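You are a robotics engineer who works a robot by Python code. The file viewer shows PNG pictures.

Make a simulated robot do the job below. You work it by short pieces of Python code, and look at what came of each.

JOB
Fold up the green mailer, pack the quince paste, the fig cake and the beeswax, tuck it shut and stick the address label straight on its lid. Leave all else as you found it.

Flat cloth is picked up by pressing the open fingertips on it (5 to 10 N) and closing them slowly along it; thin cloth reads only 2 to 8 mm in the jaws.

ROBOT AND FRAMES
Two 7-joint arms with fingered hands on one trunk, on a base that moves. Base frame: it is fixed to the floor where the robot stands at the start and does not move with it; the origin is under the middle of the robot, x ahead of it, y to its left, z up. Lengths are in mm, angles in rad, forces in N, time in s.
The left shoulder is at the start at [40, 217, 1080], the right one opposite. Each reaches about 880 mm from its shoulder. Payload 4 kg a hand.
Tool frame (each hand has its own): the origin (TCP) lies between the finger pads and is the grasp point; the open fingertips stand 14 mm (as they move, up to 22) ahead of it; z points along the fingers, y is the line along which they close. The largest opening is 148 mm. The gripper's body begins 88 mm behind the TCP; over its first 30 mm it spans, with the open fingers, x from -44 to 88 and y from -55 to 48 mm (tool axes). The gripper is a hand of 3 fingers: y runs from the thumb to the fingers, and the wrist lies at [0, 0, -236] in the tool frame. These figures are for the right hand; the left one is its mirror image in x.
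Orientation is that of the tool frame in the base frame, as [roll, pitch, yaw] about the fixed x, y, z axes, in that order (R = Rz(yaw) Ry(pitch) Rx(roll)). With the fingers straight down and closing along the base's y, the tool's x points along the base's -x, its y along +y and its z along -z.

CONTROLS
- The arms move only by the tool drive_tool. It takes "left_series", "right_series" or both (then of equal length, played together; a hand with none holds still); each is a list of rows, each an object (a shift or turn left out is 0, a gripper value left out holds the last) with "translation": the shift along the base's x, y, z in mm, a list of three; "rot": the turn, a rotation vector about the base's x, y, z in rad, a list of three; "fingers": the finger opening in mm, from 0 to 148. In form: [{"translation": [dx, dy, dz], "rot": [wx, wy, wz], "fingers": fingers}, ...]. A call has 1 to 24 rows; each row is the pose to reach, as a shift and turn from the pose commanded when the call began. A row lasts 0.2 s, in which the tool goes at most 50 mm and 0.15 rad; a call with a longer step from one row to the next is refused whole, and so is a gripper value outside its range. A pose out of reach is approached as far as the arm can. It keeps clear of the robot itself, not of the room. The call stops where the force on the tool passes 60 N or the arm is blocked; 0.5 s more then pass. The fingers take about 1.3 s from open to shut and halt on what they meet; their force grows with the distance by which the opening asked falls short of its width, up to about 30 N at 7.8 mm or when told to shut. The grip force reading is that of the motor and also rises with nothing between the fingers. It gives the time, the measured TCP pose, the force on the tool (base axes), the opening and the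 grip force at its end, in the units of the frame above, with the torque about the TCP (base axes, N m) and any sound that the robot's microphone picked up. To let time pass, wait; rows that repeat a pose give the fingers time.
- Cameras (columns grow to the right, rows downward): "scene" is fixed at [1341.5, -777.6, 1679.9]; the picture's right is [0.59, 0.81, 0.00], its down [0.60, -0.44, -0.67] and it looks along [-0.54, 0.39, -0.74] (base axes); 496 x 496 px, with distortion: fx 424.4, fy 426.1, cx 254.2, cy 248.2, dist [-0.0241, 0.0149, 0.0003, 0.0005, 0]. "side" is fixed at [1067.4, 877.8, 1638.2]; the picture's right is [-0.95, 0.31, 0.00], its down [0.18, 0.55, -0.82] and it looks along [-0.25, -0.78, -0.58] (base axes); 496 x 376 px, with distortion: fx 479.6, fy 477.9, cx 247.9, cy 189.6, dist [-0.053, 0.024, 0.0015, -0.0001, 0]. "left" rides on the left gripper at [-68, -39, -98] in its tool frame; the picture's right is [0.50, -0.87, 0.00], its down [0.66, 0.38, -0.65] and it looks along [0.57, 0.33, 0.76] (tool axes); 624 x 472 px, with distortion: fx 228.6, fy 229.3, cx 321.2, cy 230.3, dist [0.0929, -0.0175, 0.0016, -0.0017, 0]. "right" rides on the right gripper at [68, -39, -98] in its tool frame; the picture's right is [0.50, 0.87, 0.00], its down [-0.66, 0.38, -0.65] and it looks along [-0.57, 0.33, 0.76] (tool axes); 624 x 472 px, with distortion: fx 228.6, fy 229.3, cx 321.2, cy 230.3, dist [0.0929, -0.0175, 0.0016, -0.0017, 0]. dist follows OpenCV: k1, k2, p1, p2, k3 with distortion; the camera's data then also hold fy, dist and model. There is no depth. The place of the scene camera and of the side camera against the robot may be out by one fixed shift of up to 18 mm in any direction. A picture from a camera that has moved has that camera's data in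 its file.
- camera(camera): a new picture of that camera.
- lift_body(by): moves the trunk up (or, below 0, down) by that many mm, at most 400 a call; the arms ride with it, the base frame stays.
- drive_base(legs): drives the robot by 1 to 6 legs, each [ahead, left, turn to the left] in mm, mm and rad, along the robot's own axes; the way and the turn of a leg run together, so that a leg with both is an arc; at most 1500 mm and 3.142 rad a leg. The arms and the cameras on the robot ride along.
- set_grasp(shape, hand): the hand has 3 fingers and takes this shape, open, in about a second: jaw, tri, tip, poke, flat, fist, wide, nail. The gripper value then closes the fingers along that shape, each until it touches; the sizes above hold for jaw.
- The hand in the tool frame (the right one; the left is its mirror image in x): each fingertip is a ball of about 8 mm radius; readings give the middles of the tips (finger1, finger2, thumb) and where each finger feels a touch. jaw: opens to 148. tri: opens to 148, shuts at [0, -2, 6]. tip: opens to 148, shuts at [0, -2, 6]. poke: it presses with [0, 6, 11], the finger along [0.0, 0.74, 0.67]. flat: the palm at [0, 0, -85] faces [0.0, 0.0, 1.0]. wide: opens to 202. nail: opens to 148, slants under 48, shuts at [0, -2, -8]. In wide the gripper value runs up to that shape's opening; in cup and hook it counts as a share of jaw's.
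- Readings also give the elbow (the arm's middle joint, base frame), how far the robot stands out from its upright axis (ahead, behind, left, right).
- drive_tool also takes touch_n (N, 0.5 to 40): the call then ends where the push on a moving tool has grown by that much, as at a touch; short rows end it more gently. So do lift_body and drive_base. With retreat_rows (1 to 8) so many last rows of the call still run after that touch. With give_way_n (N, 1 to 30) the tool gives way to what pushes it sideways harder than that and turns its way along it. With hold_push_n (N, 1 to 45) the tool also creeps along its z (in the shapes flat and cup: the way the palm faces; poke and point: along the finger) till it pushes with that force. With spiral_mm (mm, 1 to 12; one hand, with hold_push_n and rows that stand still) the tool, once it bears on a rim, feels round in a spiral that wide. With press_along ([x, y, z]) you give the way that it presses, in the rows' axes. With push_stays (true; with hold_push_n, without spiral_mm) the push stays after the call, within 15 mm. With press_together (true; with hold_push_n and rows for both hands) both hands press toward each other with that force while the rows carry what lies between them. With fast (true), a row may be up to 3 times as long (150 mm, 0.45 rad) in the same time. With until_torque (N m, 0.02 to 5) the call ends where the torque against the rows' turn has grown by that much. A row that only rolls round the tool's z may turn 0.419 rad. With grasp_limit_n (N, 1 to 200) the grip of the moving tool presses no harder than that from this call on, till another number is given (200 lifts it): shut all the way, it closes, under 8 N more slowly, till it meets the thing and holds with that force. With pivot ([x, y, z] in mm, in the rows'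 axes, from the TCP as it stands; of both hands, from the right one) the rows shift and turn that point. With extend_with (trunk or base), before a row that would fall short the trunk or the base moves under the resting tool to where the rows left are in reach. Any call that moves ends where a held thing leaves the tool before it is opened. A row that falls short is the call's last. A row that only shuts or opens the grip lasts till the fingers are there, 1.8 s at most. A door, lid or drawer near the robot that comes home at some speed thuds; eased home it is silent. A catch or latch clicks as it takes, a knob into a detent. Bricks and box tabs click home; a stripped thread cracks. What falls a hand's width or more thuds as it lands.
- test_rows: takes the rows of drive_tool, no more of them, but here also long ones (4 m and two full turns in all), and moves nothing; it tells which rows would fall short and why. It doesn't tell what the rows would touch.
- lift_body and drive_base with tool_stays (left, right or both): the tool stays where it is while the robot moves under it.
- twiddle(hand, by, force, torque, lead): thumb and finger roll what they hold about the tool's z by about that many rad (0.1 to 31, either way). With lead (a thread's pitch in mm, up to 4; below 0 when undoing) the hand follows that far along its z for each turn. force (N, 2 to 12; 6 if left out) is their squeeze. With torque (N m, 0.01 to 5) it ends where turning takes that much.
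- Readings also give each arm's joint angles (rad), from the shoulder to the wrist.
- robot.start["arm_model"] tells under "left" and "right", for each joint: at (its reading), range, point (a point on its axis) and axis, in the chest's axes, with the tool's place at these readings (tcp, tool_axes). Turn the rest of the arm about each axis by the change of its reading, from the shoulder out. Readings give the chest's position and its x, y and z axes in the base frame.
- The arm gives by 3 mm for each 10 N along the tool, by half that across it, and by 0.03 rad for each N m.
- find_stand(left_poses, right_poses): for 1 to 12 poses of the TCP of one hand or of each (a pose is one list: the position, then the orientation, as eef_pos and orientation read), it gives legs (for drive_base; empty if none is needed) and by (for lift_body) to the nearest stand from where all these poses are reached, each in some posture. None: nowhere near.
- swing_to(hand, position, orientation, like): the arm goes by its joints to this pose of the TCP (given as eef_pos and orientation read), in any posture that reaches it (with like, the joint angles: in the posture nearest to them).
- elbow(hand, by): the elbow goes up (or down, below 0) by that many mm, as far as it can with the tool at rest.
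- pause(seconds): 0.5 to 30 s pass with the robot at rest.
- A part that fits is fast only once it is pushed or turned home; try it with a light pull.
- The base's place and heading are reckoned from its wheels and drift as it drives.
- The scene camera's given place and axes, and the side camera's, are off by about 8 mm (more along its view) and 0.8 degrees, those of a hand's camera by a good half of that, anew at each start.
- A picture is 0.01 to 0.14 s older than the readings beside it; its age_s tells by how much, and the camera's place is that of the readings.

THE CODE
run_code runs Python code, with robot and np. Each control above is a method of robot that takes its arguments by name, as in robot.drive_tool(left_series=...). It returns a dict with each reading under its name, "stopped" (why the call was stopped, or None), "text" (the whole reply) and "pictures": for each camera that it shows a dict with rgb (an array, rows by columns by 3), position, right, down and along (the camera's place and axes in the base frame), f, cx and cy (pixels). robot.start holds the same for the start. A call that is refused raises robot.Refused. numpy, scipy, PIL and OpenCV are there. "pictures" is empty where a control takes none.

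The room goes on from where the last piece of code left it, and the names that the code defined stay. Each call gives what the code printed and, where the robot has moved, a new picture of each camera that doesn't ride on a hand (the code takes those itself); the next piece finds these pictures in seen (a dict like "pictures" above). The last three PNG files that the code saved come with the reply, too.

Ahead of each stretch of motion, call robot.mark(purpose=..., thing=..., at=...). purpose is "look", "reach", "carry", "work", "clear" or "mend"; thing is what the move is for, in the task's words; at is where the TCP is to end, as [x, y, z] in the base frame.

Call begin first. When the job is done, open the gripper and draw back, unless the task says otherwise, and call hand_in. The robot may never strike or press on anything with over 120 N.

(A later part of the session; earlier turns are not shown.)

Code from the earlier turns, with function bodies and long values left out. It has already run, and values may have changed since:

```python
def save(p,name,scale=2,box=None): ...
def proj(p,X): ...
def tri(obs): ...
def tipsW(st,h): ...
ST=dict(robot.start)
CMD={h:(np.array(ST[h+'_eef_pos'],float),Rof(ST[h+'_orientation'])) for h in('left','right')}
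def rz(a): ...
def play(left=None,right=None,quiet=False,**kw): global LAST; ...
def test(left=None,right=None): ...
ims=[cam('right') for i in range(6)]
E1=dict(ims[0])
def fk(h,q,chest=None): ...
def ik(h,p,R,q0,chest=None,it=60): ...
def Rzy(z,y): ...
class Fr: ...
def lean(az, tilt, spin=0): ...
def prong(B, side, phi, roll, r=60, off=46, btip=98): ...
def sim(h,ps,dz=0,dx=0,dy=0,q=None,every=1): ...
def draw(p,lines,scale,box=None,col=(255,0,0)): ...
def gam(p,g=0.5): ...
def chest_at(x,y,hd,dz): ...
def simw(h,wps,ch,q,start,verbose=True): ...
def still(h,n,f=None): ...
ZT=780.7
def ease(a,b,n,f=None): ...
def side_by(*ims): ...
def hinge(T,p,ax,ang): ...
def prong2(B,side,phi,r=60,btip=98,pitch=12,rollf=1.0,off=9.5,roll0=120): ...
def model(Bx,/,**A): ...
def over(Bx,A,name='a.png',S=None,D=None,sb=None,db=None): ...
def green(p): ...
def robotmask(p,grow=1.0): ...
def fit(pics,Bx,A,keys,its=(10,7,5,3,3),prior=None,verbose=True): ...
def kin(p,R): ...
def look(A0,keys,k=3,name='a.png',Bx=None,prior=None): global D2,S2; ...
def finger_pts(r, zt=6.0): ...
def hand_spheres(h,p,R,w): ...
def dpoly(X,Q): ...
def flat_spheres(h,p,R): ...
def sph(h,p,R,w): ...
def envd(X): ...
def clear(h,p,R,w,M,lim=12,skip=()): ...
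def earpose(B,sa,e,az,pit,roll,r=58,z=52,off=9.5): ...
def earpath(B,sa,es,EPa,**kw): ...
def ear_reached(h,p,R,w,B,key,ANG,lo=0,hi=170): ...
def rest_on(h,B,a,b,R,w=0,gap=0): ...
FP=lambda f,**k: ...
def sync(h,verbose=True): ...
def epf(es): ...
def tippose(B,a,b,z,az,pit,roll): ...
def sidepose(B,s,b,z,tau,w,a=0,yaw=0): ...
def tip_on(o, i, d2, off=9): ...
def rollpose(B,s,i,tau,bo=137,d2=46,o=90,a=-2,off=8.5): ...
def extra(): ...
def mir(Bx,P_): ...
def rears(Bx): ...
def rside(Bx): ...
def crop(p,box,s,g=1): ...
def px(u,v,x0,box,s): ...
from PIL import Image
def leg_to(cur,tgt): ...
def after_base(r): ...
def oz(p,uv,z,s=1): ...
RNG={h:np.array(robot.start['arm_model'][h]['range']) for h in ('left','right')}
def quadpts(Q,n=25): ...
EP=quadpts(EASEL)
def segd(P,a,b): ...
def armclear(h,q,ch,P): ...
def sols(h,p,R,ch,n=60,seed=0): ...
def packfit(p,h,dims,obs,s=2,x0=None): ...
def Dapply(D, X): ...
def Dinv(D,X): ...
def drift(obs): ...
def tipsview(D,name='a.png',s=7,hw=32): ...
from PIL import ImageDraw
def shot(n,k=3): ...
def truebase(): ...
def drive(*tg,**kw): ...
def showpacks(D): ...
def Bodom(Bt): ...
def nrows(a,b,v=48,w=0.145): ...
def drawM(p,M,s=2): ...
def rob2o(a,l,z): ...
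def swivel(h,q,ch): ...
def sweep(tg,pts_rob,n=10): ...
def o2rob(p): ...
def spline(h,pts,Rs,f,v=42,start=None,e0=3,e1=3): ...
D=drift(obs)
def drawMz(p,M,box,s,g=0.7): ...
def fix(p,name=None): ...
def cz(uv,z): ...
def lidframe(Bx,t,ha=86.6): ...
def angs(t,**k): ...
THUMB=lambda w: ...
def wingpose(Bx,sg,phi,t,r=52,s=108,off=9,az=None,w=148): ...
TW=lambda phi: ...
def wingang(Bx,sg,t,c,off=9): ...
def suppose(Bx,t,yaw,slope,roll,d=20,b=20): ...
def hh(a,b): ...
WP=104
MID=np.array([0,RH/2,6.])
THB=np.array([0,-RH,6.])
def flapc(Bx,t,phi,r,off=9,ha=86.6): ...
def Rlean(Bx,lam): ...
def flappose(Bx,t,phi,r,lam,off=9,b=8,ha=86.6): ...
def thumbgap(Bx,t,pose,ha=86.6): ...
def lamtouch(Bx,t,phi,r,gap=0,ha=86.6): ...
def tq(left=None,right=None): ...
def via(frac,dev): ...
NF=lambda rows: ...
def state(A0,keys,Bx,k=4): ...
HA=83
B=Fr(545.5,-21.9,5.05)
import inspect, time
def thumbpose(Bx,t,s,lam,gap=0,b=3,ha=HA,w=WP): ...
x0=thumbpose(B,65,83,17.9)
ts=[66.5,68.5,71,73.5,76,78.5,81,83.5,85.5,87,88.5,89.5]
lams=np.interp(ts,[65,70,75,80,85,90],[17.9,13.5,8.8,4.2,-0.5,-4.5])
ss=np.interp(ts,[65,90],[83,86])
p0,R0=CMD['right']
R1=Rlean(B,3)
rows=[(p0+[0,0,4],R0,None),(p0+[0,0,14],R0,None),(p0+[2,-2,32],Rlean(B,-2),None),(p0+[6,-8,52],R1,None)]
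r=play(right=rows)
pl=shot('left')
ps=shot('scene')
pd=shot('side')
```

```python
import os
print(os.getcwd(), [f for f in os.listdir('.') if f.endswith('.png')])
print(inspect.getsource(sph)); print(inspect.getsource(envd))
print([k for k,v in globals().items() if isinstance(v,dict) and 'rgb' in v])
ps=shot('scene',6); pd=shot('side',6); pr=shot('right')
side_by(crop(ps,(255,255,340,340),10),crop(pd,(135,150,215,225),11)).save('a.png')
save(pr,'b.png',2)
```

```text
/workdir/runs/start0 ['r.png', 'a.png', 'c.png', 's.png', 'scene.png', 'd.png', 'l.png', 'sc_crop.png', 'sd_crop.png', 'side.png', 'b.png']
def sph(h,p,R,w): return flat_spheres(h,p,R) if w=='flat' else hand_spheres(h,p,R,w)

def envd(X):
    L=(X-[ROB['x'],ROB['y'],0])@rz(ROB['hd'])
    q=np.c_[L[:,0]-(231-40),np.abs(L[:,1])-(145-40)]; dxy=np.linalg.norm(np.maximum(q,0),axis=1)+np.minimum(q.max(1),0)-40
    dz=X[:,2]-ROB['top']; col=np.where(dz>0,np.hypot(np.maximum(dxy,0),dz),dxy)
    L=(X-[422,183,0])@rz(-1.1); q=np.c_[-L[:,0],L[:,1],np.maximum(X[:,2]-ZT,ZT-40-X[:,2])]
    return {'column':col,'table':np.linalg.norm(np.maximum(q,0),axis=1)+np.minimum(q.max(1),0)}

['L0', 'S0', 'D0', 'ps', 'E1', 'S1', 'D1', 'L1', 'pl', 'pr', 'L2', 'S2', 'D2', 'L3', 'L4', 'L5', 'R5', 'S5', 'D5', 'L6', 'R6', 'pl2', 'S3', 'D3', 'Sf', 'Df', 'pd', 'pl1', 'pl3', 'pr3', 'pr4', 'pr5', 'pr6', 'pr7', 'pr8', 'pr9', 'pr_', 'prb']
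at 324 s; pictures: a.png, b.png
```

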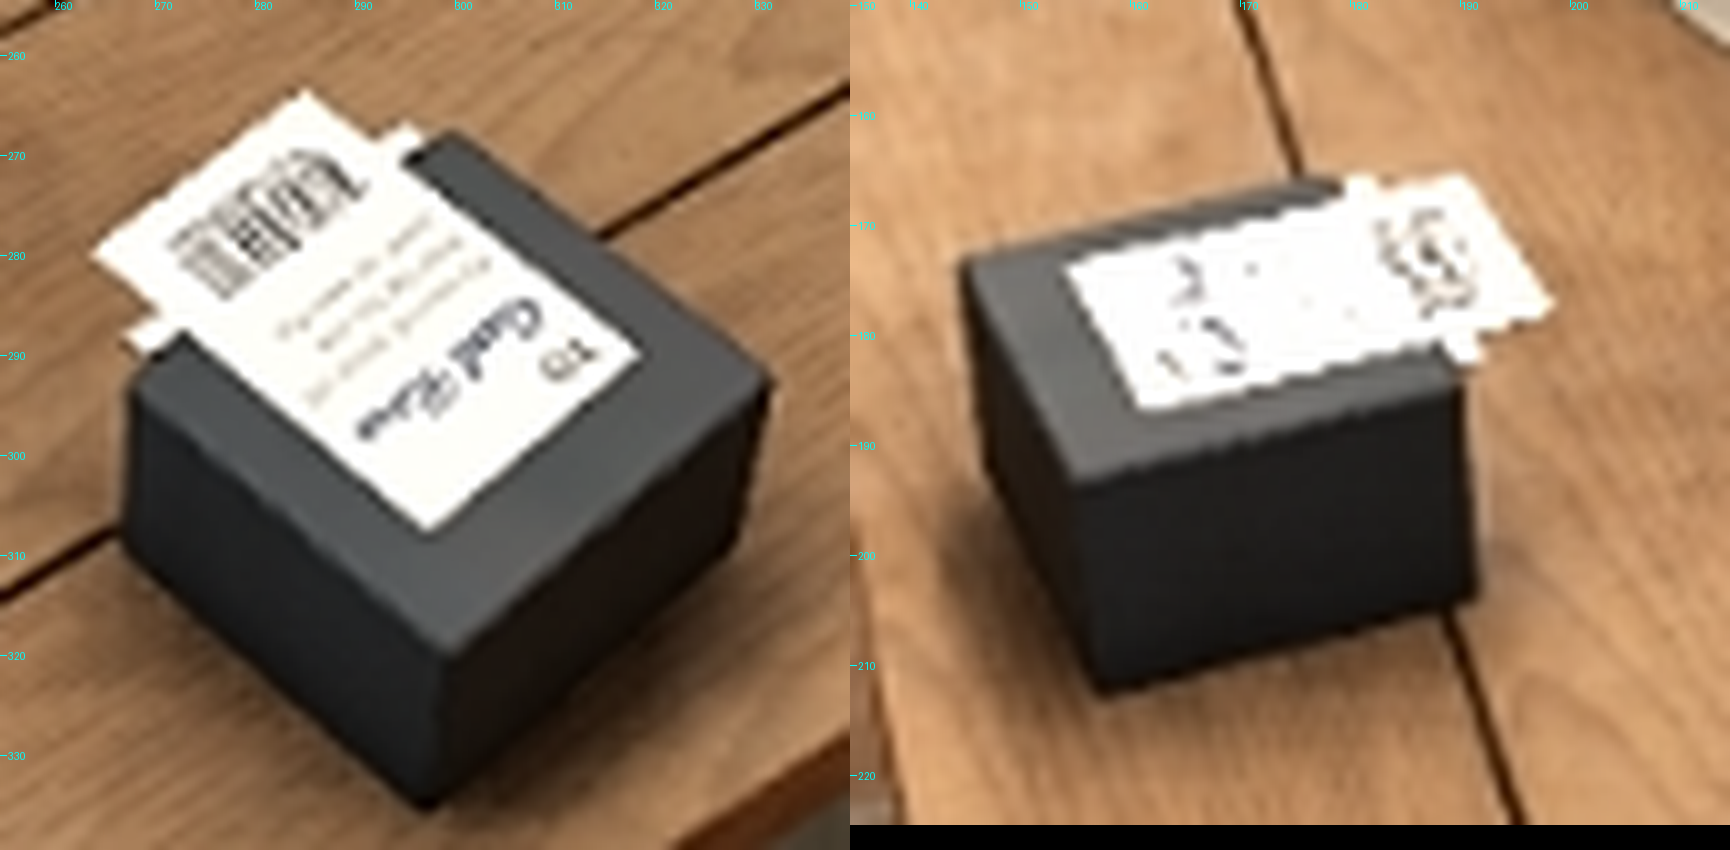

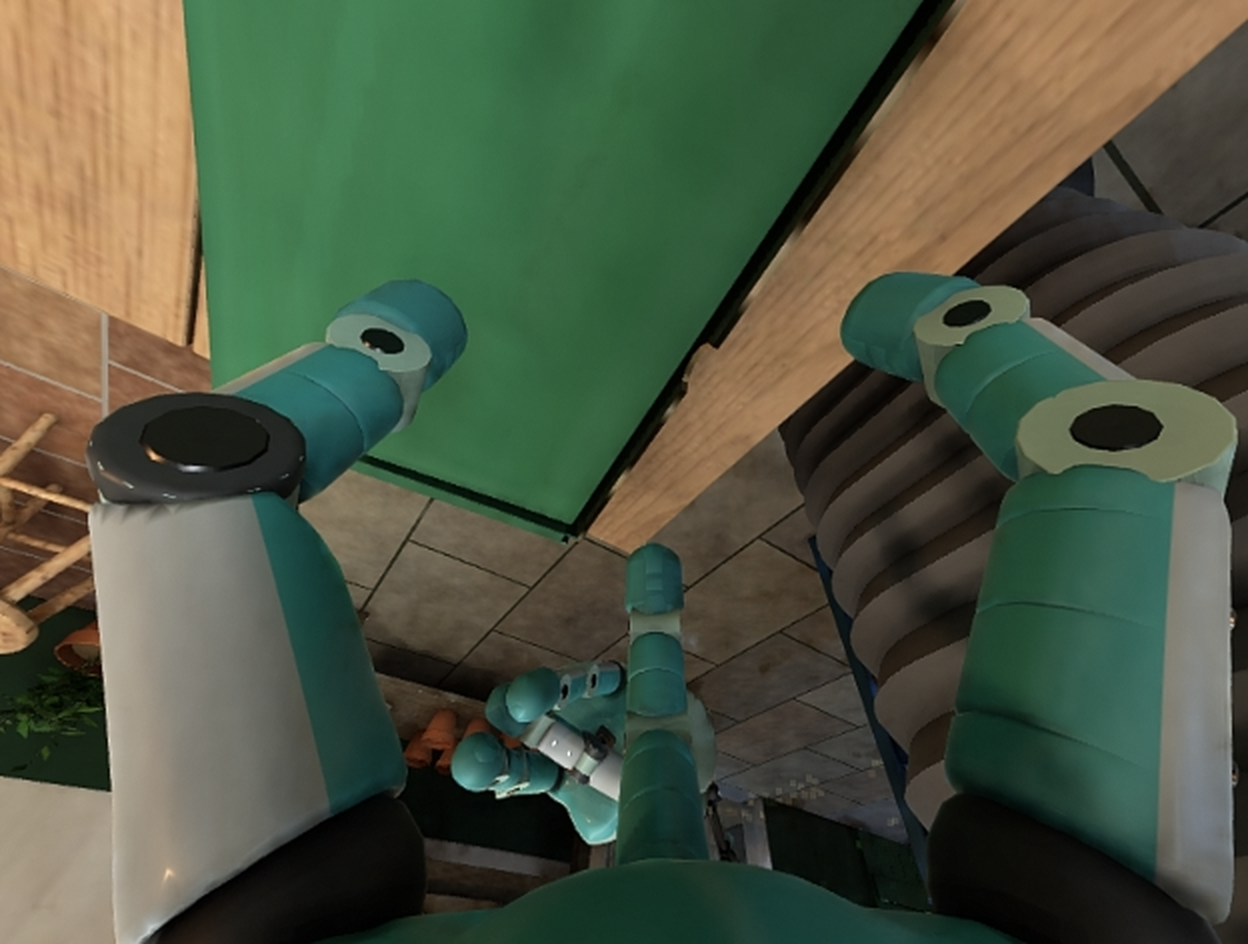

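```python
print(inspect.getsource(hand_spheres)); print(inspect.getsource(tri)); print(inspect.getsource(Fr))
uvS=[(285,263.2),(318.8,290),(297.3,307.8),(263.4,280)]
uvD=[(198.6,177),(161,186.8),(153.8,173.6),(190,165.2)]
LC=np.array([tri([(ps,a),(pd,b)])[0] if False else np.zeros(3) for a,b in zip(uvS,uvD)])
ims=[]
for k in ['E1','L0','L1','pr4','pr5','pr6']:
    ims.append(Image.fromarray(globals()[k]['rgb']).resize((468,354)))
side_by(*ims[:3]).save('a.png'); side_by(*ims[3:]).save('b.png')
```

```text
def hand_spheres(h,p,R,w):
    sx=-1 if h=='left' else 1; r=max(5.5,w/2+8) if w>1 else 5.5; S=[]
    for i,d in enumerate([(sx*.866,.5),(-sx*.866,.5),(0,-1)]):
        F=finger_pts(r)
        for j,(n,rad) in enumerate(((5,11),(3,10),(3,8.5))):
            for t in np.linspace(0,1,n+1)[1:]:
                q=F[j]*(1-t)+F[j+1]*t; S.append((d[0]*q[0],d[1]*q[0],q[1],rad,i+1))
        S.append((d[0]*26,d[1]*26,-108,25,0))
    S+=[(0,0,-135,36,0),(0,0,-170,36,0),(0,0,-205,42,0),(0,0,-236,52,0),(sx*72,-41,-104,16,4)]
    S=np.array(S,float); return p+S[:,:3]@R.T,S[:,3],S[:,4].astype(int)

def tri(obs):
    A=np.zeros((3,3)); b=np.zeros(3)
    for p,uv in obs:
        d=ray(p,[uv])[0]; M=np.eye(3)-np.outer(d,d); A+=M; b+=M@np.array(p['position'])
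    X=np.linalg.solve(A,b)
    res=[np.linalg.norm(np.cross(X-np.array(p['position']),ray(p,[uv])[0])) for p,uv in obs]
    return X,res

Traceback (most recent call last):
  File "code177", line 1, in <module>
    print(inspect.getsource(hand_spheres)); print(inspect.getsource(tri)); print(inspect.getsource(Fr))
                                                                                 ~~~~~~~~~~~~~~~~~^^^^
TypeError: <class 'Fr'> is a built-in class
at 324 s; pictures: none, as the robot has not moved
```

```python
uvS=[(285,263.2),(318.8,290),(297.3,307.8),(263.4,280)]
uvD=[(198.6,177),(161,186.8),(153.8,173.6),(190,165.2)]
T_=[tri([(ps,a),(pd,b)]) for a,b in zip(uvS,uvD)]
for x in T_: print(np.round(x[0],1),np.round(x[1],1))
for a,b in [((295.3,266.7),(192,182)),((266.5,288),(181,165.3))]: print('bar',tri([(ps,a),(pd,b)]))
for r_ in (5.5,18,28): print(r_,np.round(finger_pts(r_),1).tolist())
ims=[]
for k in ['E1','L0','L1','pr4','pr5','pr6']:
    ims.append(Image.fromarray(globals()[k]['rgb']).resize((468,354)))
side_by(*ims[:3]).save('a.png'); side_by(*ims[3:]).save('b.png')
```

```text
[ 779.  -302.3  856.5] [0.5 0.5]
[ 893.3 -289.3  854.5] [0.2 0.2]
[ 901.9 -365.7  854.9] [0.1 0.1]
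[ 788.  -379.   854.3] [0.2 0.2]
bar (array([ 802.381, -286.881,  853.634]), [np.float64(0.15950218195330884), np.float64(0.1595021819535412)])
bar (array([ 813.473, -388.111,  854.352]), [np.float64(0.9062027143342395), np.float64(0.9062027143342989)])
5.5 [[38.0, -88.0], [40.0, -36.0], [20.0, -9.0], [5.5, 6.0]]
18 [[38.0, -88.0], [44.5, -36.8], [30.9, -9.9], [18.0, 6.0]]
28 [[38.0, -88.0], [48.2, -37.5], [39.6, -10.6], [28.0, 6.0]]
at 324 s; pictures: a.png, b.png
```

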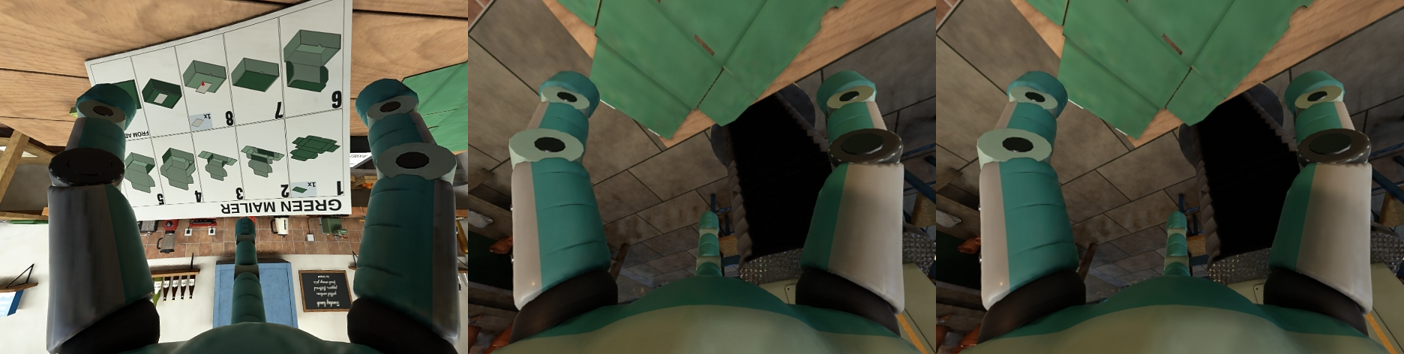

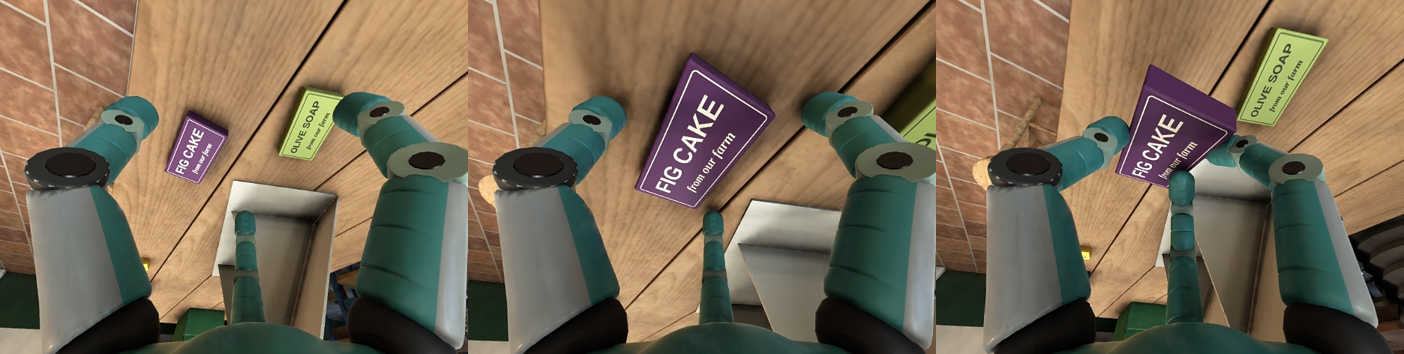

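```python
im=Image.fromarray(E1['rgb']).crop((100,20,340,200)).rotate(180).resize((1440,1080),Image.LANCZOS); im.save('a.png')
```

```text
at 324 s; pictures: a.png
```

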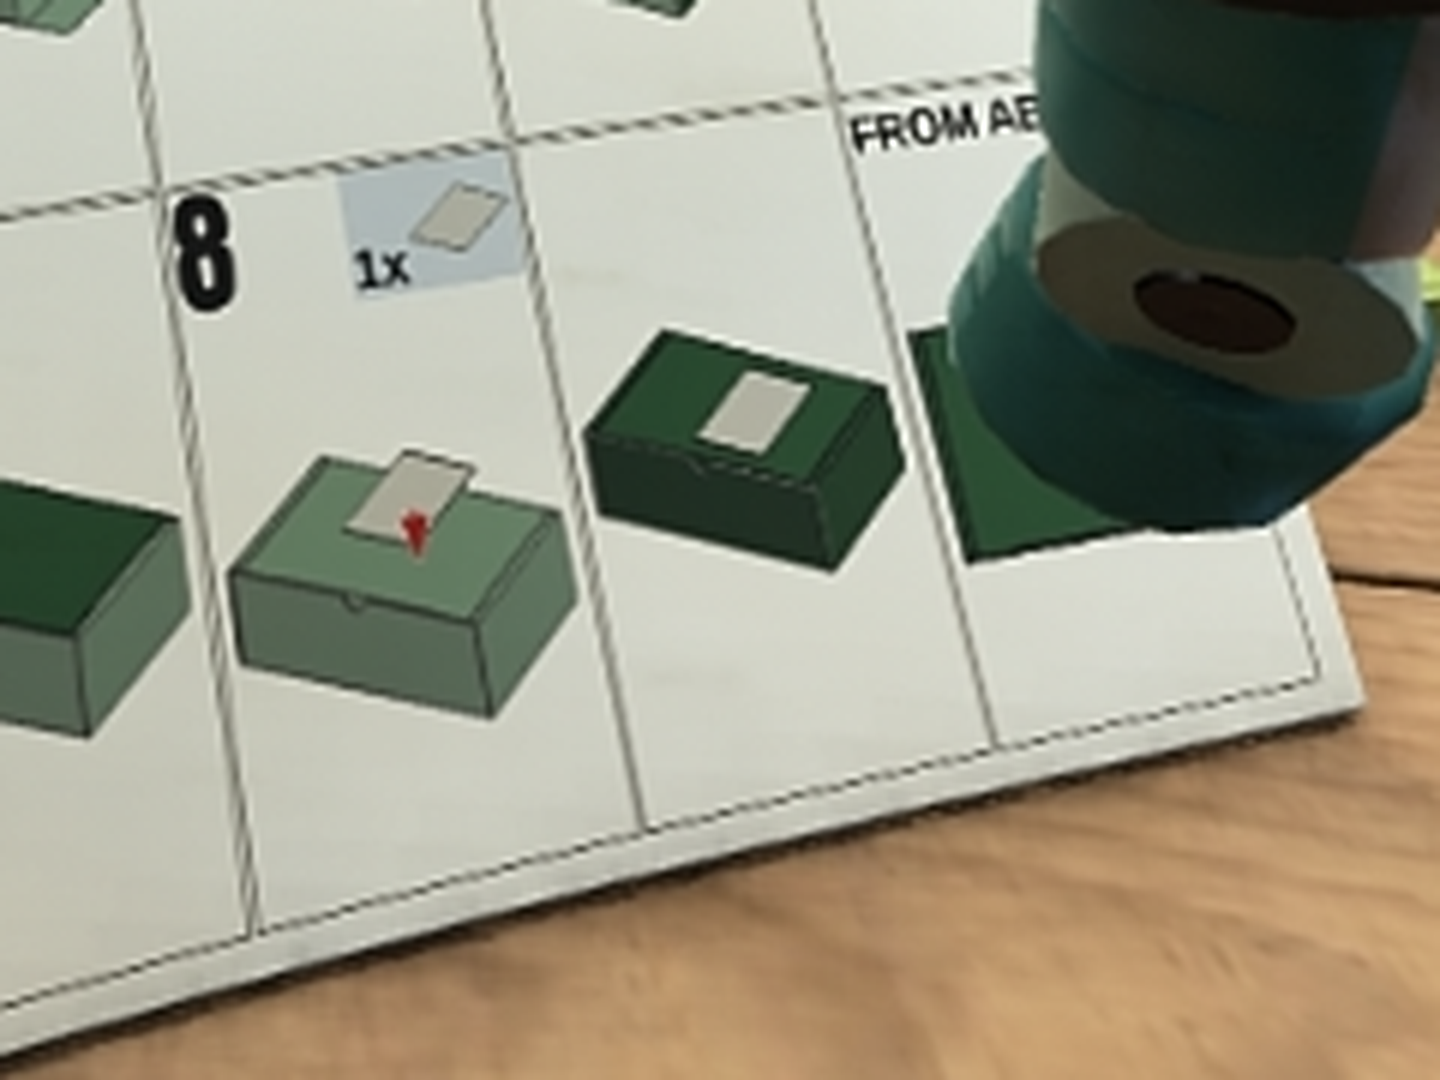

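```python
LB=Fr(783.5,-340.6,6.56)   # origin: middle of the label's near edge (on table height), a along the label
ZL=854.8
def labpose(din,dz=0,lam=90,db=0):  # tip centres din mm in from the near edge
    R=Rlean(LB,lam); P=LB.p(din,db,ZL-ZT+dz); return P-R@np.array([0,-2.8,6.]),R
pre=labpose(-38,-3)
print(pre[0], LB.c)
rows=spline('right',[np.array([590,-200,945.]),np.array([690,-335,885.]),pre[0]],[Rlean(LB,40),Rlean(LB,76),pre[1]],[104,80,48,36],v=42,e0=2,e1=3)
print(len(rows))
t=test(right=rows)
M=model(B,**angs(90,tuck=90))
EPo=Dinv(D,EP)
q=np.array(ST['right_joint angles']); ch=(np.array(ST['chest position']),np.array(ST['chest axes']).T)
for x in rows[::2]+[rows[-1]]:
    q,e1,e2=ik('right',x[0],x[1],q,ch); pts=fk('right',q,ch)[2]
    print(x[0].round(),'wrist',pts[5].round(),'elbow',pts[3].round(),clear('right',x[0],x[1],x[2],M,30),armclear('right',q,ch,EPo),round(e1,1))
```

```text
[ 739.788 -345.627  850.   ] [ 783.5 -340.6  781.7]
15
right hand would fall short: row 7, 8, 9, 10, 11, 12, 13, 14, 15 (row 7: joint 5 at its end (1 is at the shoulder); short by 24.0 mm and 0.087 rad; another posture of the arm reaches the last pose; with extend_with the robot looks for a place from which the rows are in reach)
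right fingertips at the last pose, as now bent (base frame): [[751.0, -395.0, 820.0], [739.0, -293.0, 820.0], [746.0, -345.0, 910.0]]
[495. -44. 931.] wrist [ 473.  -46. 1166.] elbow [ 476. -305. 1270.] {} [290, 295, 446] 0.0
[527. -99. 941.] wrist [ 458. -106. 1166.] elbow [ 464. -358. 1288.] {} [278, 283, 387] 0.2
[ 565. -161.  945.] wrist [ 445. -175. 1147.] elbow [ 444. -416. 1288.] {} [263, 267, 320] 0.0
[ 603. -220.  943.] wrist [ 458. -250. 1134.] elbow [ 416. -451. 1323.] {} [296, 260, 239] 22.0
[ 640. -284.  923.] wrist [ 455. -383. 1052.] elbow [ 245. -566. 1033.] {} [273, 160, 138] 39.0
[ 679. -330.  892.] wrist [ 452. -363.  949.] elbow [ 211. -254.  858.] {} [373, 162, 145] 8.5
[ 720. -344.  864.] wrist [ 487. -370.  885.] elbow [ 229. -267.  863.] {} [353, 138, 134] 0.0
[ 740. -346.  850.] wrist [ 506. -372.  850.] elbow [ 241. -286.  867.] {'table:palm': 17} [332, 134, 134] 0.1
[ 740. -346.  850.] wrist [ 506. -372.  850.] elbow [ 241. -286.  867.] {'table:palm': 17} [332, 134, 134] 0.1
at 324 s; pictures: scene, side
```

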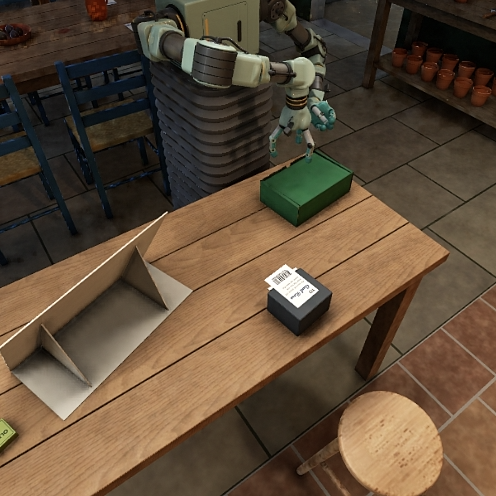

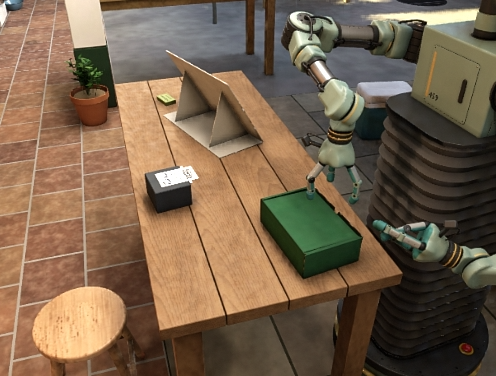

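```python
print(np.round(RNG['right'],2).tolist()); print(ST['right_joint angles'], ST['chest position'])
def labpose(din,dz=0,lam=90,db=0,roll=0):
    R=Rlean(LB,lam)@rz(roll); P=LB.p(din,db,ZL-LB.c[2]+dz); return P-R@np.array([0,-2.8,6.]),R
for roll in (0,180):
    g=labpose(11,roll=roll); print('roll',roll)
    S_=sols('right',g[0],g[1],ch,80)
    for q in S_[::max(1,len(S_)//16)]:
        pts=fk('right',q,ch)[2]; print(np.round(q,2),'elbow',pts[3].round(),'sw',round(swivel('right',q,ch)))
print(fk('right',np.array(ST['right_joint angles']),ch)[2].round())
```

```text
[[-1.15, 2.97], [-0.4, 2.57], [-2.57, 2.57], [0.03, 2.51], [-2.86, 2.86], [-2.86, 2.86], [-3.0, 3.0]]
[1.751, 0.187, -1.939, 1.874, -1.946, 1.421, 1.218] [68.9, -60.7, 1210.2]
roll 0
[ 1.27  0.53 -2.48  1.15 -0.35 -1.36  0.11] elbow [ 426. -428. 1093.] sw 54
[ 1.06  0.66 -1.97  1.14 -0.69 -1.1  -0.18] elbow [ 387. -463. 1054.] sw 28
[ 0.69  0.66 -1.16  1.14 -1.16 -0.68 -0.52] elbow [ 329. -466.  984.] sw -9
[ 0.44  0.47 -0.5   1.14 -1.76 -0.26 -0.63] elbow [ 289. -419.  924.] sw -43
[ 0.39  0.36 -0.26  1.15 -2.6  -0.11 -0.06] elbow [ 281. -388.  905.] sw -58
[ 0.39  0.36 -0.24  1.14 -2.68 -0.1   0.01] elbow [ 281. -386.  904.] sw -59
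[ 0.38  0.31 -0.15  1.14  2.83 -0.1   0.71] elbow [ 279. -373.  899.] sw -64
[ 0.38  0.17  0.12  1.14  1.87 -0.27  1.52] elbow [ 280. -330.  889.] sw -82
[ 0.69 -0.25  1.17  1.14  1.3  -1.06  1.54] elbow [ 350. -198.  941.] sw -32
[ 1.04 -0.26  1.92  1.15  1.02 -1.46  1.33] elbow [ 418. -192. 1021.] sw 10
[ 1.24 -0.13  2.4   1.14  0.76 -1.62  1.11] elbow [ 451. -229. 1072.] sw 38
[ 1.02  0.68 -1.87  1.15  1.83  1.05  2.35] elbow [ 380. -467. 1046.] sw 23
[ 0.54  0.59 -0.83  1.15  1.5   0.47  2.27] elbow [ 307. -448.  952.] sw -26
[ 0.42  0.44 -0.42  1.15  1.13  0.21  2.47] elbow [ 286. -410.  917.] sw -48
[ 0.39  0.34 -0.22  1.15  0.18  0.1  -2.97] elbow [ 280. -382.  903.] sw -60
[ 0.38  0.29 -0.12  1.14 -0.63  0.11 -2.26] elbow [ 279. -368.  897.] sw -67
[ 0.56 -0.18  0.88  1.14 -2.18  0.86 -2.  ] elbow [ 324. -222.  915.] sw -50
[ 0.96 -0.28  1.74  1.15 -2.83  1.38 -2.53] elbow [ 402. -186. 1001.] sw 0
roll 180
[ 1.1   0.66 -2.02  1.17 -0.65 -1.13  2.97] elbow [ 391. -464. 1062.] sw 30
[ 1.1   0.67 -2.02  1.17 -0.65 -1.13  2.97] elbow [ 391. -464. 1062.] sw 30
[ 0.9   0.7  -1.61  1.17 -0.88 -0.92  2.77] elbow [ 360. -475. 1027.] sw 11
[ 0.78  0.7  -1.36  1.17 -1.02 -0.79  2.67] elbow [ 342. -474. 1005.] sw 0
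[ 0.43  0.46 -0.46  1.17 -1.74 -0.22  2.44] elbow [ 287. -417.  921.] sw -46
[ 0.41  0.42 -0.37  1.17 -1.93 -0.16  2.53] elbow [ 283. -405.  914.] sw -51
[ 0.39  0.37 -0.25  1.17 -2.49 -0.09  2.97] elbow [ 280. -390.  905.] sw -58
[ 0.37  0.27 -0.07  1.17  2.17 -0.12 -1.83] elbow [ 277. -362.  895.] sw -69
[ 0.37  0.19  0.08  1.17  1.81 -0.24 -1.54] elbow [ 278. -336.  889.] sw -79
[ 0.78 -0.29  1.35  1.17  1.23 -1.18 -1.62] elbow [ 368. -186.  961.] sw -22
[ 1.   -0.28  1.8   1.17  1.06 -1.42 -1.75] elbow [ 409. -184. 1011.] sw 3
[ 1.15 -0.22  2.13  1.17  0.91 -1.56 -1.88] elbow [ 436. -201. 1049.] sw 23
[ 1.3  -0.08  2.53  1.17  0.68 -1.66 -2.09] elbow [ 459. -242. 1089.] sw 47
[ 0.5   0.55 -0.69  1.17  1.49  0.38 -0.91] elbow [ 298. -441.  941.] sw -33
[ 0.4   0.4  -0.32  1.17  0.98  0.12 -0.55] elbow [ 282. -399.  910.] sw -54
[ 0.39  0.35 -0.23  1.17  0.39  0.08 -0.02] elbow [ 279. -386.  904.] sw -59
[ 0.38  0.31 -0.15  1.17 -0.5   0.08  0.81] elbow [ 278. -374.  899.] sw -64
[ 0.37  0.2   0.06  1.17 -1.43  0.23  1.48] elbow [ 278. -340.  890.] sw -78
[ 0.88 -0.3   1.56  1.17 -2.71  1.29  0.75] elbow [ 387. -182.  983.] sw -10
[ 1.29 -0.09  2.51  1.17  2.83  1.66  0.06] elbow [ 459. -240. 1088.] sw 46
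[ 1.3  -0.08  2.53  1.17  2.81  1.66  0.04] elbow [ 460. -243. 1090.] sw 47
[ 1.3  -0.08  2.54  1.17  2.81  1.66  0.04] elbow [ 460. -244. 1090.] sw 47
[[ 112. -204. 1211.]
 [ 116. -274. 1212.]
 [ 222. -288. 1231.]
 [ 477. -295. 1267.]
 [ 497. -208. 1237.]
 [ 476.  -34. 1168.]
 [ 478.  -33. 1113.]]
at 324 s; pictures: none, as the robot has not moved
```

```python
q0=np.array(ST['right_joint angles'])
def jpath(h,qa,qb,ch,w,n=12,M=M,lim=60):
    for u in np.linspace(0,1,n+1):
        q=qa*(1-u)+qb*u; p,R,pts,_=fk(h,q,ch)
        print(round(u,2),p.round(),'z',R[:,2].round(2),'wr',pts[5].round(),'el',pts[3].round(),{k:v for k,v in clear(h,p,R,w,{k:M[k] for k in('lid','oR','oL','F','B')},lim).items()},armclear(h,q,ch,EPo))
g=labpose(-70,25,lam=82)
for qg in ([0.9,0.7,-1.6,1.4,-0.9,-0.9,-0.3],[0.7,0.7,-1.2,1.4,-1.2,-0.6,-0.5]):
    q1,e1,e2=ik('right',g[0],g[1],qg,ch); print(q1.round(2),e1)
    jpath('right',q0,q1,ch,104)
DISP=None
```

```text
[ 0.91  0.95 -1.63  1.67 -0.54 -0.99 -0.7 ] 0.04466048962007972
0.0 [486. -33. 932.] z [ 0.04  0.   -1.  ] wr [ 476.  -34. 1168.] el [ 477. -295. 1267.] {'lid:f1': 57, 'lid:f2': 57, 'lid:th': 59, 'F:f1': 55, 'F:f2': 55} [294, 299, 458]
0.08 [475.  -8. 920.] z [-0.07  0.19 -0.98] wr [ 491.  -54. 1151.] el [ 478. -318. 1242.] {'lid:f1': 38, 'lid:th': 43, 'F:f1': 36, 'F:f2': 60} [263, 268, 448]
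0.17 [472.  15. 917.] z [-0.14  0.39 -0.91] wr [ 504.  -76. 1132.] el [ 476. -341. 1217.] {'lid:f1': 24, 'lid:th': 41, 'F:f1': 21} [234, 239, 420]
0.25 [478.  33. 920.] z [-0.16  0.57 -0.81] wr [ 515. -100. 1111.] el [ 470. -363. 1193.] {'lid:f1': 13, 'lid:th': 49, 'F:f1': 12} [209, 214, 391]
0.33 [495.  44. 927.] z [-0.12  0.72 -0.68] wr [ 523. -126. 1088.] el [ 462. -386. 1170.] {'lid:f1': 11, 'F:f1': 21} [188, 193, 361]
0.42 [522.  44. 935.] z [-0.03  0.84 -0.55] wr [ 528. -153. 1065.] el [ 451. -408. 1148.] {'lid:f1': 12, 'F:f1': 48} [173, 178, 331]
0.5 [558.  30. 941.] z [ 0.12  0.9  -0.42] wr [ 531. -181. 1041.] el [ 437. -430. 1129.] {'lid:f1': 14} [165, 170, 302]
0.58 [598.   1. 942.] z [ 0.29  0.9  -0.32] wr [ 530. -212. 1016.] el [ 420. -451. 1111.] {'lid:f1': 12, 'B:f1': 23} [164, 166, 274]
0.67 [639. -44. 937.] z [ 0.48  0.84 -0.24] wr [ 525. -243.  992.] el [ 402. -471. 1096.] {'lid:palm': 53, 'lid:f1': 9, 'oR:palm': 51, 'oR:f1': 41, 'B:f1': 9} [168, 162, 246]
0.75 [ 674. -104.  926.] z [ 0.66  0.73 -0.18] wr [ 518. -275.  969.] el [ 382. -491. 1084.] {'lid:f1': 31, 'lid:f2': 59, 'oR:palm': 54, 'oR:f1': 23, 'B:f1': 25, 'B:f2': 59} [176, 156, 218]
0.83 [ 699. -177.  911.] z [ 0.82  0.56 -0.16] wr [ 507. -308.  948.] el [ 360. -509. 1075.] {'lid:f2': 37, 'oR:f2': 36, 'B:f2': 36} [189, 149, 190]
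0.92 [ 711. -260.  893.] z [ 0.93  0.35 -0.15] wr [ 493. -342.  928.] el [ 338. -527. 1068.] {} [205, 139, 163]
1.0 [ 708. -349.  878.] z [ 0.98  0.11 -0.14] wr [ 476. -376.  911.] el [ 315. -544. 1065.] {'table:f1': 56, 'table:f2': 56} [224, 128, 127]
[ 0.61  0.92 -1.18  1.67 -0.59 -0.8  -0.99] 0.007031341451883564
0.0 [486. -33. 932.] z [ 0.04  0.   -1.  ] wr [ 476.  -34. 1168.] el [ 477. -295. 1267.] {'lid:f1': 57, 'lid:f2': 57, 'lid:th': 59, 'F:f1': 55, 'F:f2': 55} [294, 299, 458]
0.08 [468.   1. 923.] z [-0.08  0.21 -0.97] wr [ 488.  -50. 1152.] el [ 479. -317. 1234.] {'lid:f1': 42, 'lid:th': 45, 'F:f1': 39} [259, 264, 453]
0.17 [460.  31. 925.] z [-0.17  0.42 -0.89] wr [ 500.  -68. 1134.] el [ 476. -338. 1202.] {'lid:f1': 33, 'lid:th': 49, 'F:f1': 29} [227, 232, 429]
0.25 [464.  55. 934.] z [-0.2   0.61 -0.76] wr [ 511.  -90. 1114.] el [ 469. -360. 1170.] {'lid:f1': 26, 'F:f1': 24} [199, 204, 402]
0.33 [481.  69. 948.] z [-0.16  0.77 -0.61] wr [ 519. -114. 1092.] el [ 458. -382. 1141.] {'lid:f1': 27, 'F:f1': 30} [179, 184, 374]
0.42 [510.  69. 961.] z [-0.07  0.89 -0.46] wr [ 526. -140. 1068.] el [ 444. -404. 1113.] {'lid:f1': 34, 'oL:f1': 60, 'F:f1': 55} [166, 171, 344]
0.5 [549.  54. 969.] z [ 0.09  0.95 -0.31] wr [ 529. -169. 1043.] el [ 426. -425. 1089.] {'lid:f1': 39} [162, 167, 315]
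0.58 [593.  22. 970.] z [ 0.27  0.94 -0.2 ] wr [ 529. -200. 1018.] el [ 405. -446. 1067.] {'lid:f1': 38, 'B:f1': 46} [163, 168, 285]
0.67 [636. -27. 963.] z [ 0.47  0.87 -0.13] wr [ 525. -233.  993.] el [ 382. -466. 1050.] {'lid:f1': 33, 'B:f1': 33} [169, 167, 256]
0.75 [673. -92. 948.] z [ 0.66  0.75 -0.09] wr [ 517. -267.  969.] el [ 357. -486. 1036.] {'lid:f1': 38, 'oR:palm': 57, 'oR:f1': 35, 'B:f1': 35} [180, 164, 226]
0.83 [ 700. -169.  926.] z [ 0.82  0.57 -0.09] wr [ 507. -303.  947.] el [ 331. -505. 1027.] {'lid:f2': 50, 'oR:f2': 50, 'B:f2': 50} [196, 157, 195]
0.92 [ 712. -257.  901.] z [ 0.93  0.35 -0.11] wr [ 493. -339.  927.] el [ 305. -523. 1021.] {} [215, 146, 165]
1.0 [ 708. -349.  878.] z [ 0.98  0.11 -0.14] wr [ 476. -376.  911.] el [ 278. -540. 1020.] {'table:f1': 56, 'table:f2': 56} [237, 131, 127]
at 324 s; pictures: none, as the robot has not moved
```

```python
pre=labpose(-40,-3)
def Ryl(yaw,lam,roll=0): return rz(yaw)@Rlean(LB,lam)@rz(roll)
res=[]
rg=np.random.default_rng(1)
Mb={k:M[k] for k in('lid','oR','oL','F','B')}
for i in range(60):
    y1=rg.uniform(0,35); l1=rg.uniform(20,40); y2=rg.uniform(10,50); l2=rg.uniform(55,80)
    R1=Ryl(y1,l1,y1*rg.uniform(0,1)); R2=Ryl(y2,l2,y2*rg.uniform(-.3,.6)); R3=Ryl(y2*.3,rg.uniform(78,88))
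    w1=np.array([rg.uniform(450,510),rg.uniform(-290,-220),rg.uniform(1100,1150)]); w2=np.array([rg.uniform(470,520),rg.uniform(-400,-330),rg.uniform(950,1030)]); w3=np.array([480,-385,900.])
    P=[w+236*R[:,2] for w,R in((w1,R1),(w2,R2),(w3,R3))]
    rows=spline('right',P+[pre[0]],[R1,R2,R3,pre[1]],[104,80,55,40,36],v=44,e0=2,e1=2)
    if len(rows)>24: continue
    try: s=tq(None,rows)
    except Exception as e: s=str(e)
    ok='fall short' not in s
    res.append((ok,rows,s,(y1,l1,y2,l2,w1,w2)))
    if ok or i<8: print(i,len(rows),np.round([y1,l1,y2,l2]),w1.round(),w2.round(),s[:170])
print(sum(r[0] for r in res),len(res))
```

```text
0 16 [18. 39. 16. 79.] [ 475. -252. 1101.] [ 508. -362.  976.] right hand would fall short: row 8, 9, 10, 11, 12, 13, 14, 15, 16 (row 8: joint 5 at its end (1 is at the shoulder); short by 25.0 mm and 0.105 rad; another posture of th
1 18 [28. 26. 28. 58.] [ 495. -270. 1124.] [ 519. -333. 1008.] every row is in reach
2 18 [19. 26. 16. 79.] [ 497. -247. 1146.] [ 472. -363.  987.] right hand would fall short: row 10, 11, 12, 13, 14, 15, 16, 17, 18 (row 10: joint 5 at its end (1 is at the shoulder); short by 14.0 mm and 0.14 rad; another posture of 
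3 21 [ 2. 33. 44. 70.] [ 481. -237. 1107.] [ 511. -352. 1013.] every row is in reach
4 17 [ 7. 36. 18. 57.] [ 478. -271. 1100.] [ 502. -350. 1017.] right hand would fall short: row 9, 10, 11, 12, 13, 14, 15, 16, 17 (row 9: joint 5 at its end (1 is at the shoulder); short by 21.0 mm and 0.105 rad; another posture of t
5 22 [10. 24. 36. 75.] [ 504. -260. 1129.] [ 471. -353. 1024.] every row is in reach
6 20 [29. 38. 36. 61.] [ 454. -232. 1108.] [ 489. -378. 1005.] every row is in reach
7 16 [ 6. 28. 10. 62.] [ 473. -239. 1133.] [ 492. -339. 1001.] right hand would fall short: row 9, 10, 11, 12, 13, 14, 15, 16 (row 9: joint 5 at its end (1 is at the shoulder); short by 28.0 mm and 0.14 rad; another posture of the ar
8 19 [28. 27. 32. 60.] [ 454. -272. 1138.] [ 505. -391.  980.] every row is in reach
9 18 [15. 33. 28. 70.] [ 477. -264. 1105.] [ 480. -380.  975.] every row is in reach
10 22 [11. 32. 49. 74.] [ 505. -242. 1125.] [ 474. -366.  967.] every row is in reach
11 21 [ 5. 30. 41. 62.] [ 508. -262. 1115.] [ 512. -391. 1009.] every row is in reach
13 17 [35. 35. 24. 71.] [ 451. -255. 1149.] [ 484. -348.  985.] every row is in reach
15 18 [16. 27. 29. 58.] [ 497. -248. 1143.] [ 507. -358.  973.] every row is in reach
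17 19 [33. 23. 30. 59.] [ 453. -278. 1110.] [ 497. -368. 1027.] every row is in reach
18 22 [33. 36. 37. 76.] [ 472. -283. 1130.] [ 483. -381.  973.] every row is in reach
20 18 [16. 38. 23. 56.] [ 508. -237. 1117.] [ 477. -373.  977.] every row is in reach
21 19 [31. 28. 13. 78.] [ 478. -284. 1132.] [ 501. -398. 1015.] every row is in reach
22 21 [28. 38. 37. 72.] [ 508. -245. 1147.] [ 487. -347.  955.] every row is in reach
23 20 [ 6. 26. 32. 69.] [ 508. -258. 1142.] [ 473. -373.  995.] every row is in reach
24 19 [22. 25. 26. 79.] [ 453. -275. 1107.] [ 519. -400.  979.] every row is in reach
27 17 [32. 30. 22. 59.] [ 480. -287. 1142.] [ 473. -342. 1015.] every row is in reach
28 16 [32. 33. 16. 66.] [ 491. -276. 1118.] [ 497. -370.  960.] every row is in reach
29 19 [34. 34. 43. 64.] [ 462. -257. 1119.] [ 501. -382.  958.] every row is in reach
30 19 [17. 33. 25. 80.] [ 478. -271. 1114.] [ 517. -333. 1002.] every row is in reach
31 17 [10. 34. 19. 63.] [ 508. -278. 1131.] [ 472. -394.  967.] every row is in reach
32 20 [35. 35. 45. 56.] [ 492. -268. 1126.] [ 483. -373.  993.] every row is in reach
33 19 [ 6. 26. 27. 67.] [ 502. -276. 1105.] [ 490. -390.  994.] every row is in reach
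34 21 [20. 23. 39. 69.] [ 463. -278. 1146.] [ 478. -347.  975.] every row is in reach
35 20 [13. 31. 47. 55.] [ 467. -223. 1113.] [ 506. -333. 1011.] every row is in reach
36 19 [25. 34. 42. 62.] [ 504. -227. 1105.] [ 489. -368. 1021.] every row is in reach
37 17 [15. 25. 11. 62.] [ 469. -253. 1118.] [ 514. -385.  995.] every row is in reach
38 19 [27. 39. 45. 58.] [ 452. -278. 1137.] [ 474. -378.  970.] every row is in reach
39 16 [26. 27. 13. 64.] [ 492. -252. 1144.] [ 507. -371.  989.] every row is in reach
42 17 [28. 30. 19. 57.] [ 499. -269. 1132.] [ 488. -385.  964.] every row is in reach
44 21 [13. 30. 47. 61.] [ 472. -252. 1118.] [ 513. -336. 1001.] every row is in reach
45 22 [34. 35. 43. 77.] [ 480. -277. 1141.] [ 487. -352.  967.] every row is in reach
46 17 [12. 28. 19. 56.] [ 460. -266. 1104.] [ 502. -374.  995.] every row is in reach
47 21 [32. 37. 47. 78.] [ 456. -253. 1143.] [ 492. -400.  967.] every row is in reach
48 17 [27. 23. 18. 62.] [ 486. -253. 1122.] [ 499. -343.  967.] every row is in reach
49 21 [17. 22. 31. 75.] [ 485. -264. 1106.] [ 496. -344. 1021.] every row is in reach
50 17 [34. 27. 20. 58.] [ 501. -240. 1110.] [ 502. -343. 1025.] every row is in reach
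51 19 [ 6. 36. 41. 61.] [ 467. -240. 1107.] [ 494. -375.  994.] every row is in reach
52 18 [21. 33. 27. 77.] [ 494. -260. 1114.] [ 503. -334. 1014.] every row is in reach
53 23 [10. 25. 41. 73.] [ 476. -271. 1117.] [ 520. -333.  957.] every row is in reach
57 20 [ 3. 32. 40. 59.] [ 505. -222. 1136.] [ 514. -381. 1003.] every row is in reach
58 20 [32. 21. 43. 61.] [ 474. -258. 1146.] [ 474. -389. 1028.] every row is in reach
59 21 [32. 23. 49. 62.] [ 451. -267. 1147.] [ 510. -373. 1019.] every row is in reach
44 59
at 324 s; pictures: scene, side
```

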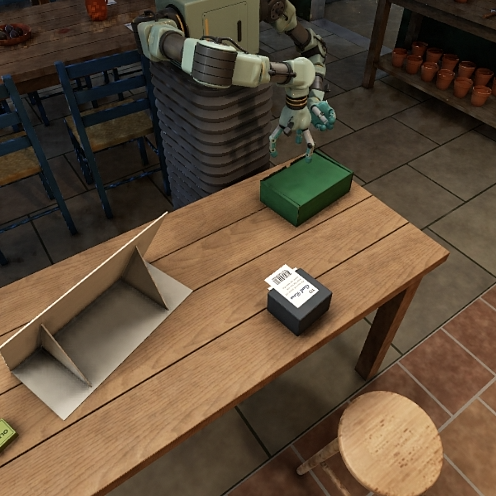

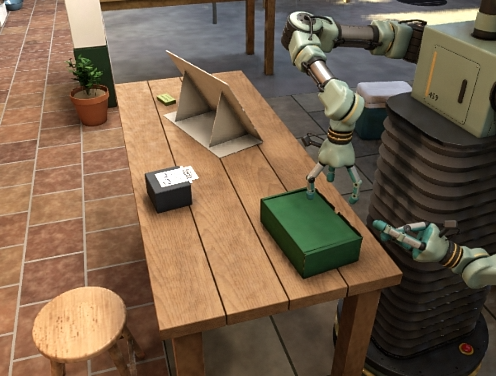

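```python
R1=Ryl(26,29,12); R2=Ryl(28,62,5); R3=Ryl(8,83)
P=[np.array(w)+236*R[:,2] for w,R in(([485,-255,1140],R1),([492,-365,1010],R2),([480,-385,900],R3))]
rows=spline('right',P+[pre[0]],[R1,R2,R3,pre[1]],[104,80,55,40,36],v=44,e0=2,e1=3)
s=tq(None,rows); print(len(rows),s)
bad=False
for x in rows:
    c=clear('right',x[0],x[1],x[2],Mb,35); print(x[0].round(),c)
    if any(v<15 for k,v in c.items()): bad=True
if 'fall short' not in s and not bad:
    robot.mark(purpose='reach',thing='address label',at=labpose(11)[0].round().tolist())
    r=play(right=rows)
    print(ST['right_joint angles'],ST['right_elbow'],ST['chest position'])
    pr=shot('right'); save(pr,'b.png',2)
```

```text
17 every row is in reach
[497. -49. 929.] {}
[512. -81. 931.] {}
[ 535. -125.  933.] {}
[ 556. -162.  933.] {}
[ 576. -188.  934.] {}
[ 596. -205.  932.] {}
[ 614. -216.  926.] {}
[ 632. -225.  917.] {}
[ 649. -234.  908.] {}
[ 663. -246.  899.] {}
[ 675. -264.  893.] {}
[ 684. -285.  887.] {}
[ 694. -307.  880.] {}
[ 707. -326.  871.] {}
[ 721. -337.  861.] {}
[ 732. -343.  853.] {'table:palm': 25}
[ 738. -346.  849.] {'table:palm': 16, 'table:f1': 34, 'table:f2': 34}
t 328.7 stopped: None
  right pos [738.0, -345.5, 850.8] ori [-1.582, -0.002, -1.449] F [-0.1, 0.2, -0.2] T [0.01, 0.02, 0.0] w 36.3 g 0.0
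[0.215, 0.36, -0.141, 1.395, -2.882, 0.012, 0.11] [225.5, -394.2, 883.5] [67.5, -61.7, 1209.6]
at 329 s; pictures: scene, side, b.png
```

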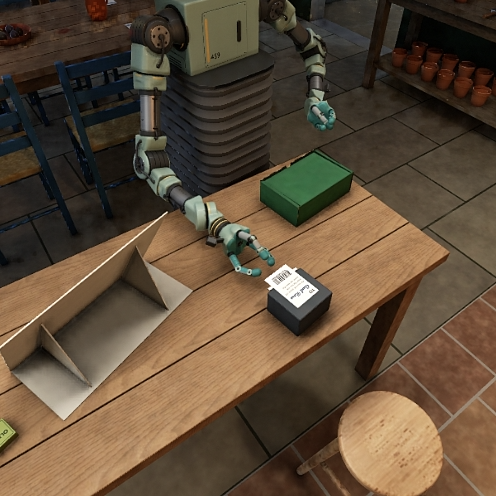

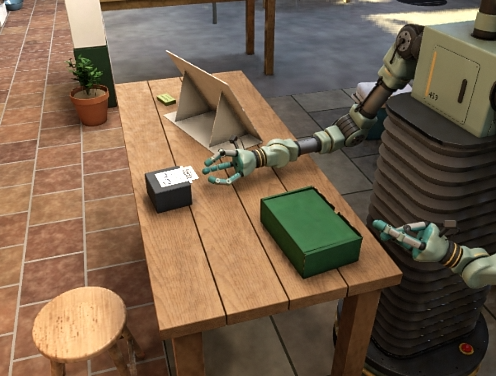

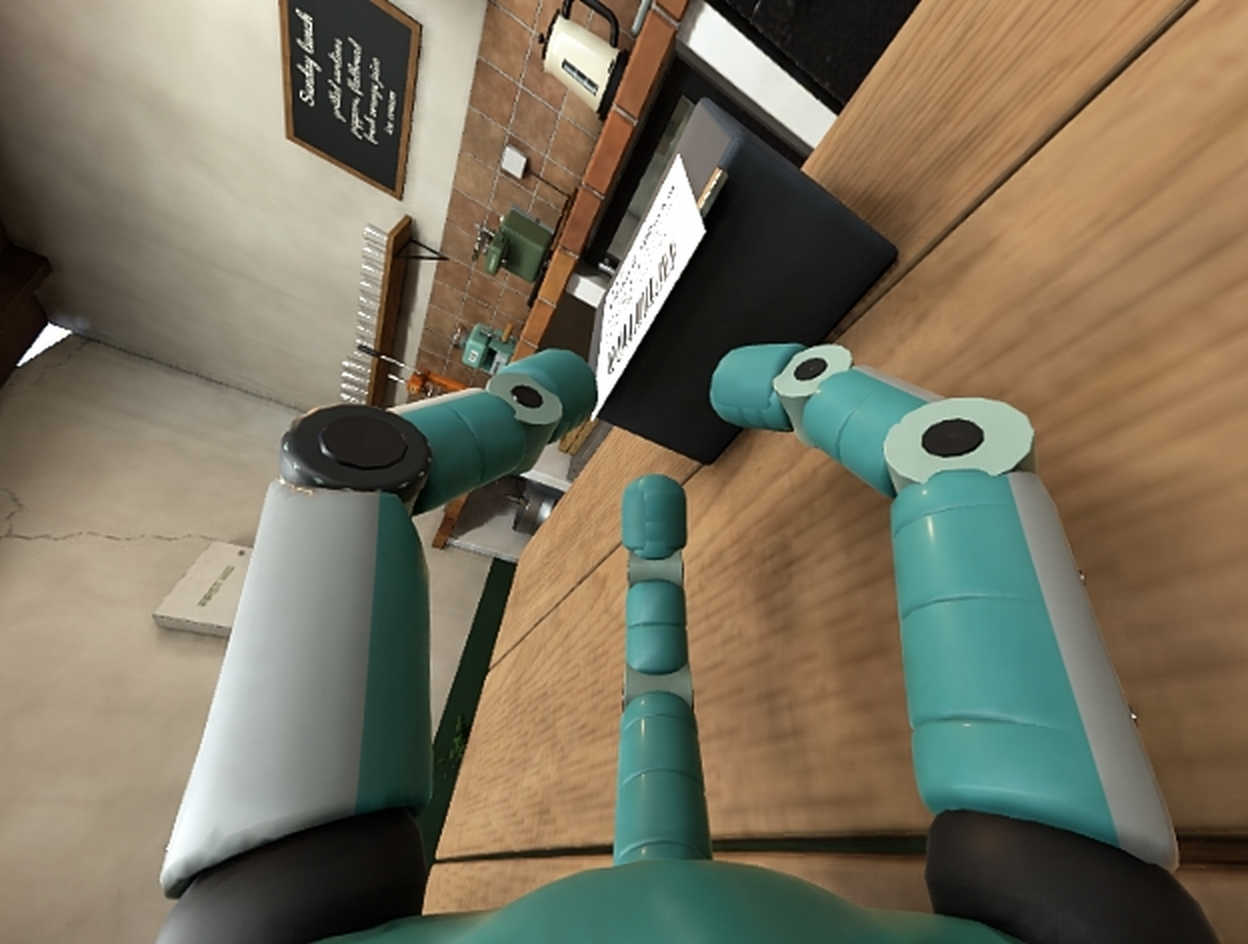

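```python
def labcorn(Lf,z=ZL): return np.array([Lf.p(a,b,z-Lf.c[2]) for a,b in((0,38.5),(115,38.5),(115,-38.5),(0,-38.5))])
print(np.round(proj(pr,labcorn(LB)),1))
im=crop(pr,(270,50,390,230),6); d=ImageDraw.Draw(im)
for u,v in proj(pr,labcorn(LB)):
    x,y=(u+.5-270)*6,(v+.5-50)*6; d.ellipse([x-4,y-4,x+4,y+4],outline=(255,0,0))
im.save('b.png')
ps=shot('scene',4); pd=shot('side',4)
print(tipsW(ST,'right').round(1))
def marks(p,X,box,s,g=1):
    im=crop(p,box,s,g); d=ImageDraw.Draw(im)
    for u,v in proj(p,np.array(X)):
        x,y=(u+.5-box[0])*s,(v+.5-box[1])*s; d.ellipse([x-4,y-4,x+4,y+4],outline=(255,0,0))
    return im
side_by(marks(ps,tipsW(ST,'right'),(225,230,305,310),10),marks(pd,tipsW(ST,'right'),(160,135,240,215),10)).save('a.png')
```

```text
[[294.6 213.6]
 [301.9 151.8]
 [338.4  79.3]
 [351.9 118.6]]
[[ 747.  -366.5  837.8]
 [ 741.4 -323.1  838.3]
 [ 744.3 -345.2  877.1]]
at 329 s; pictures: b.png, a.png
```

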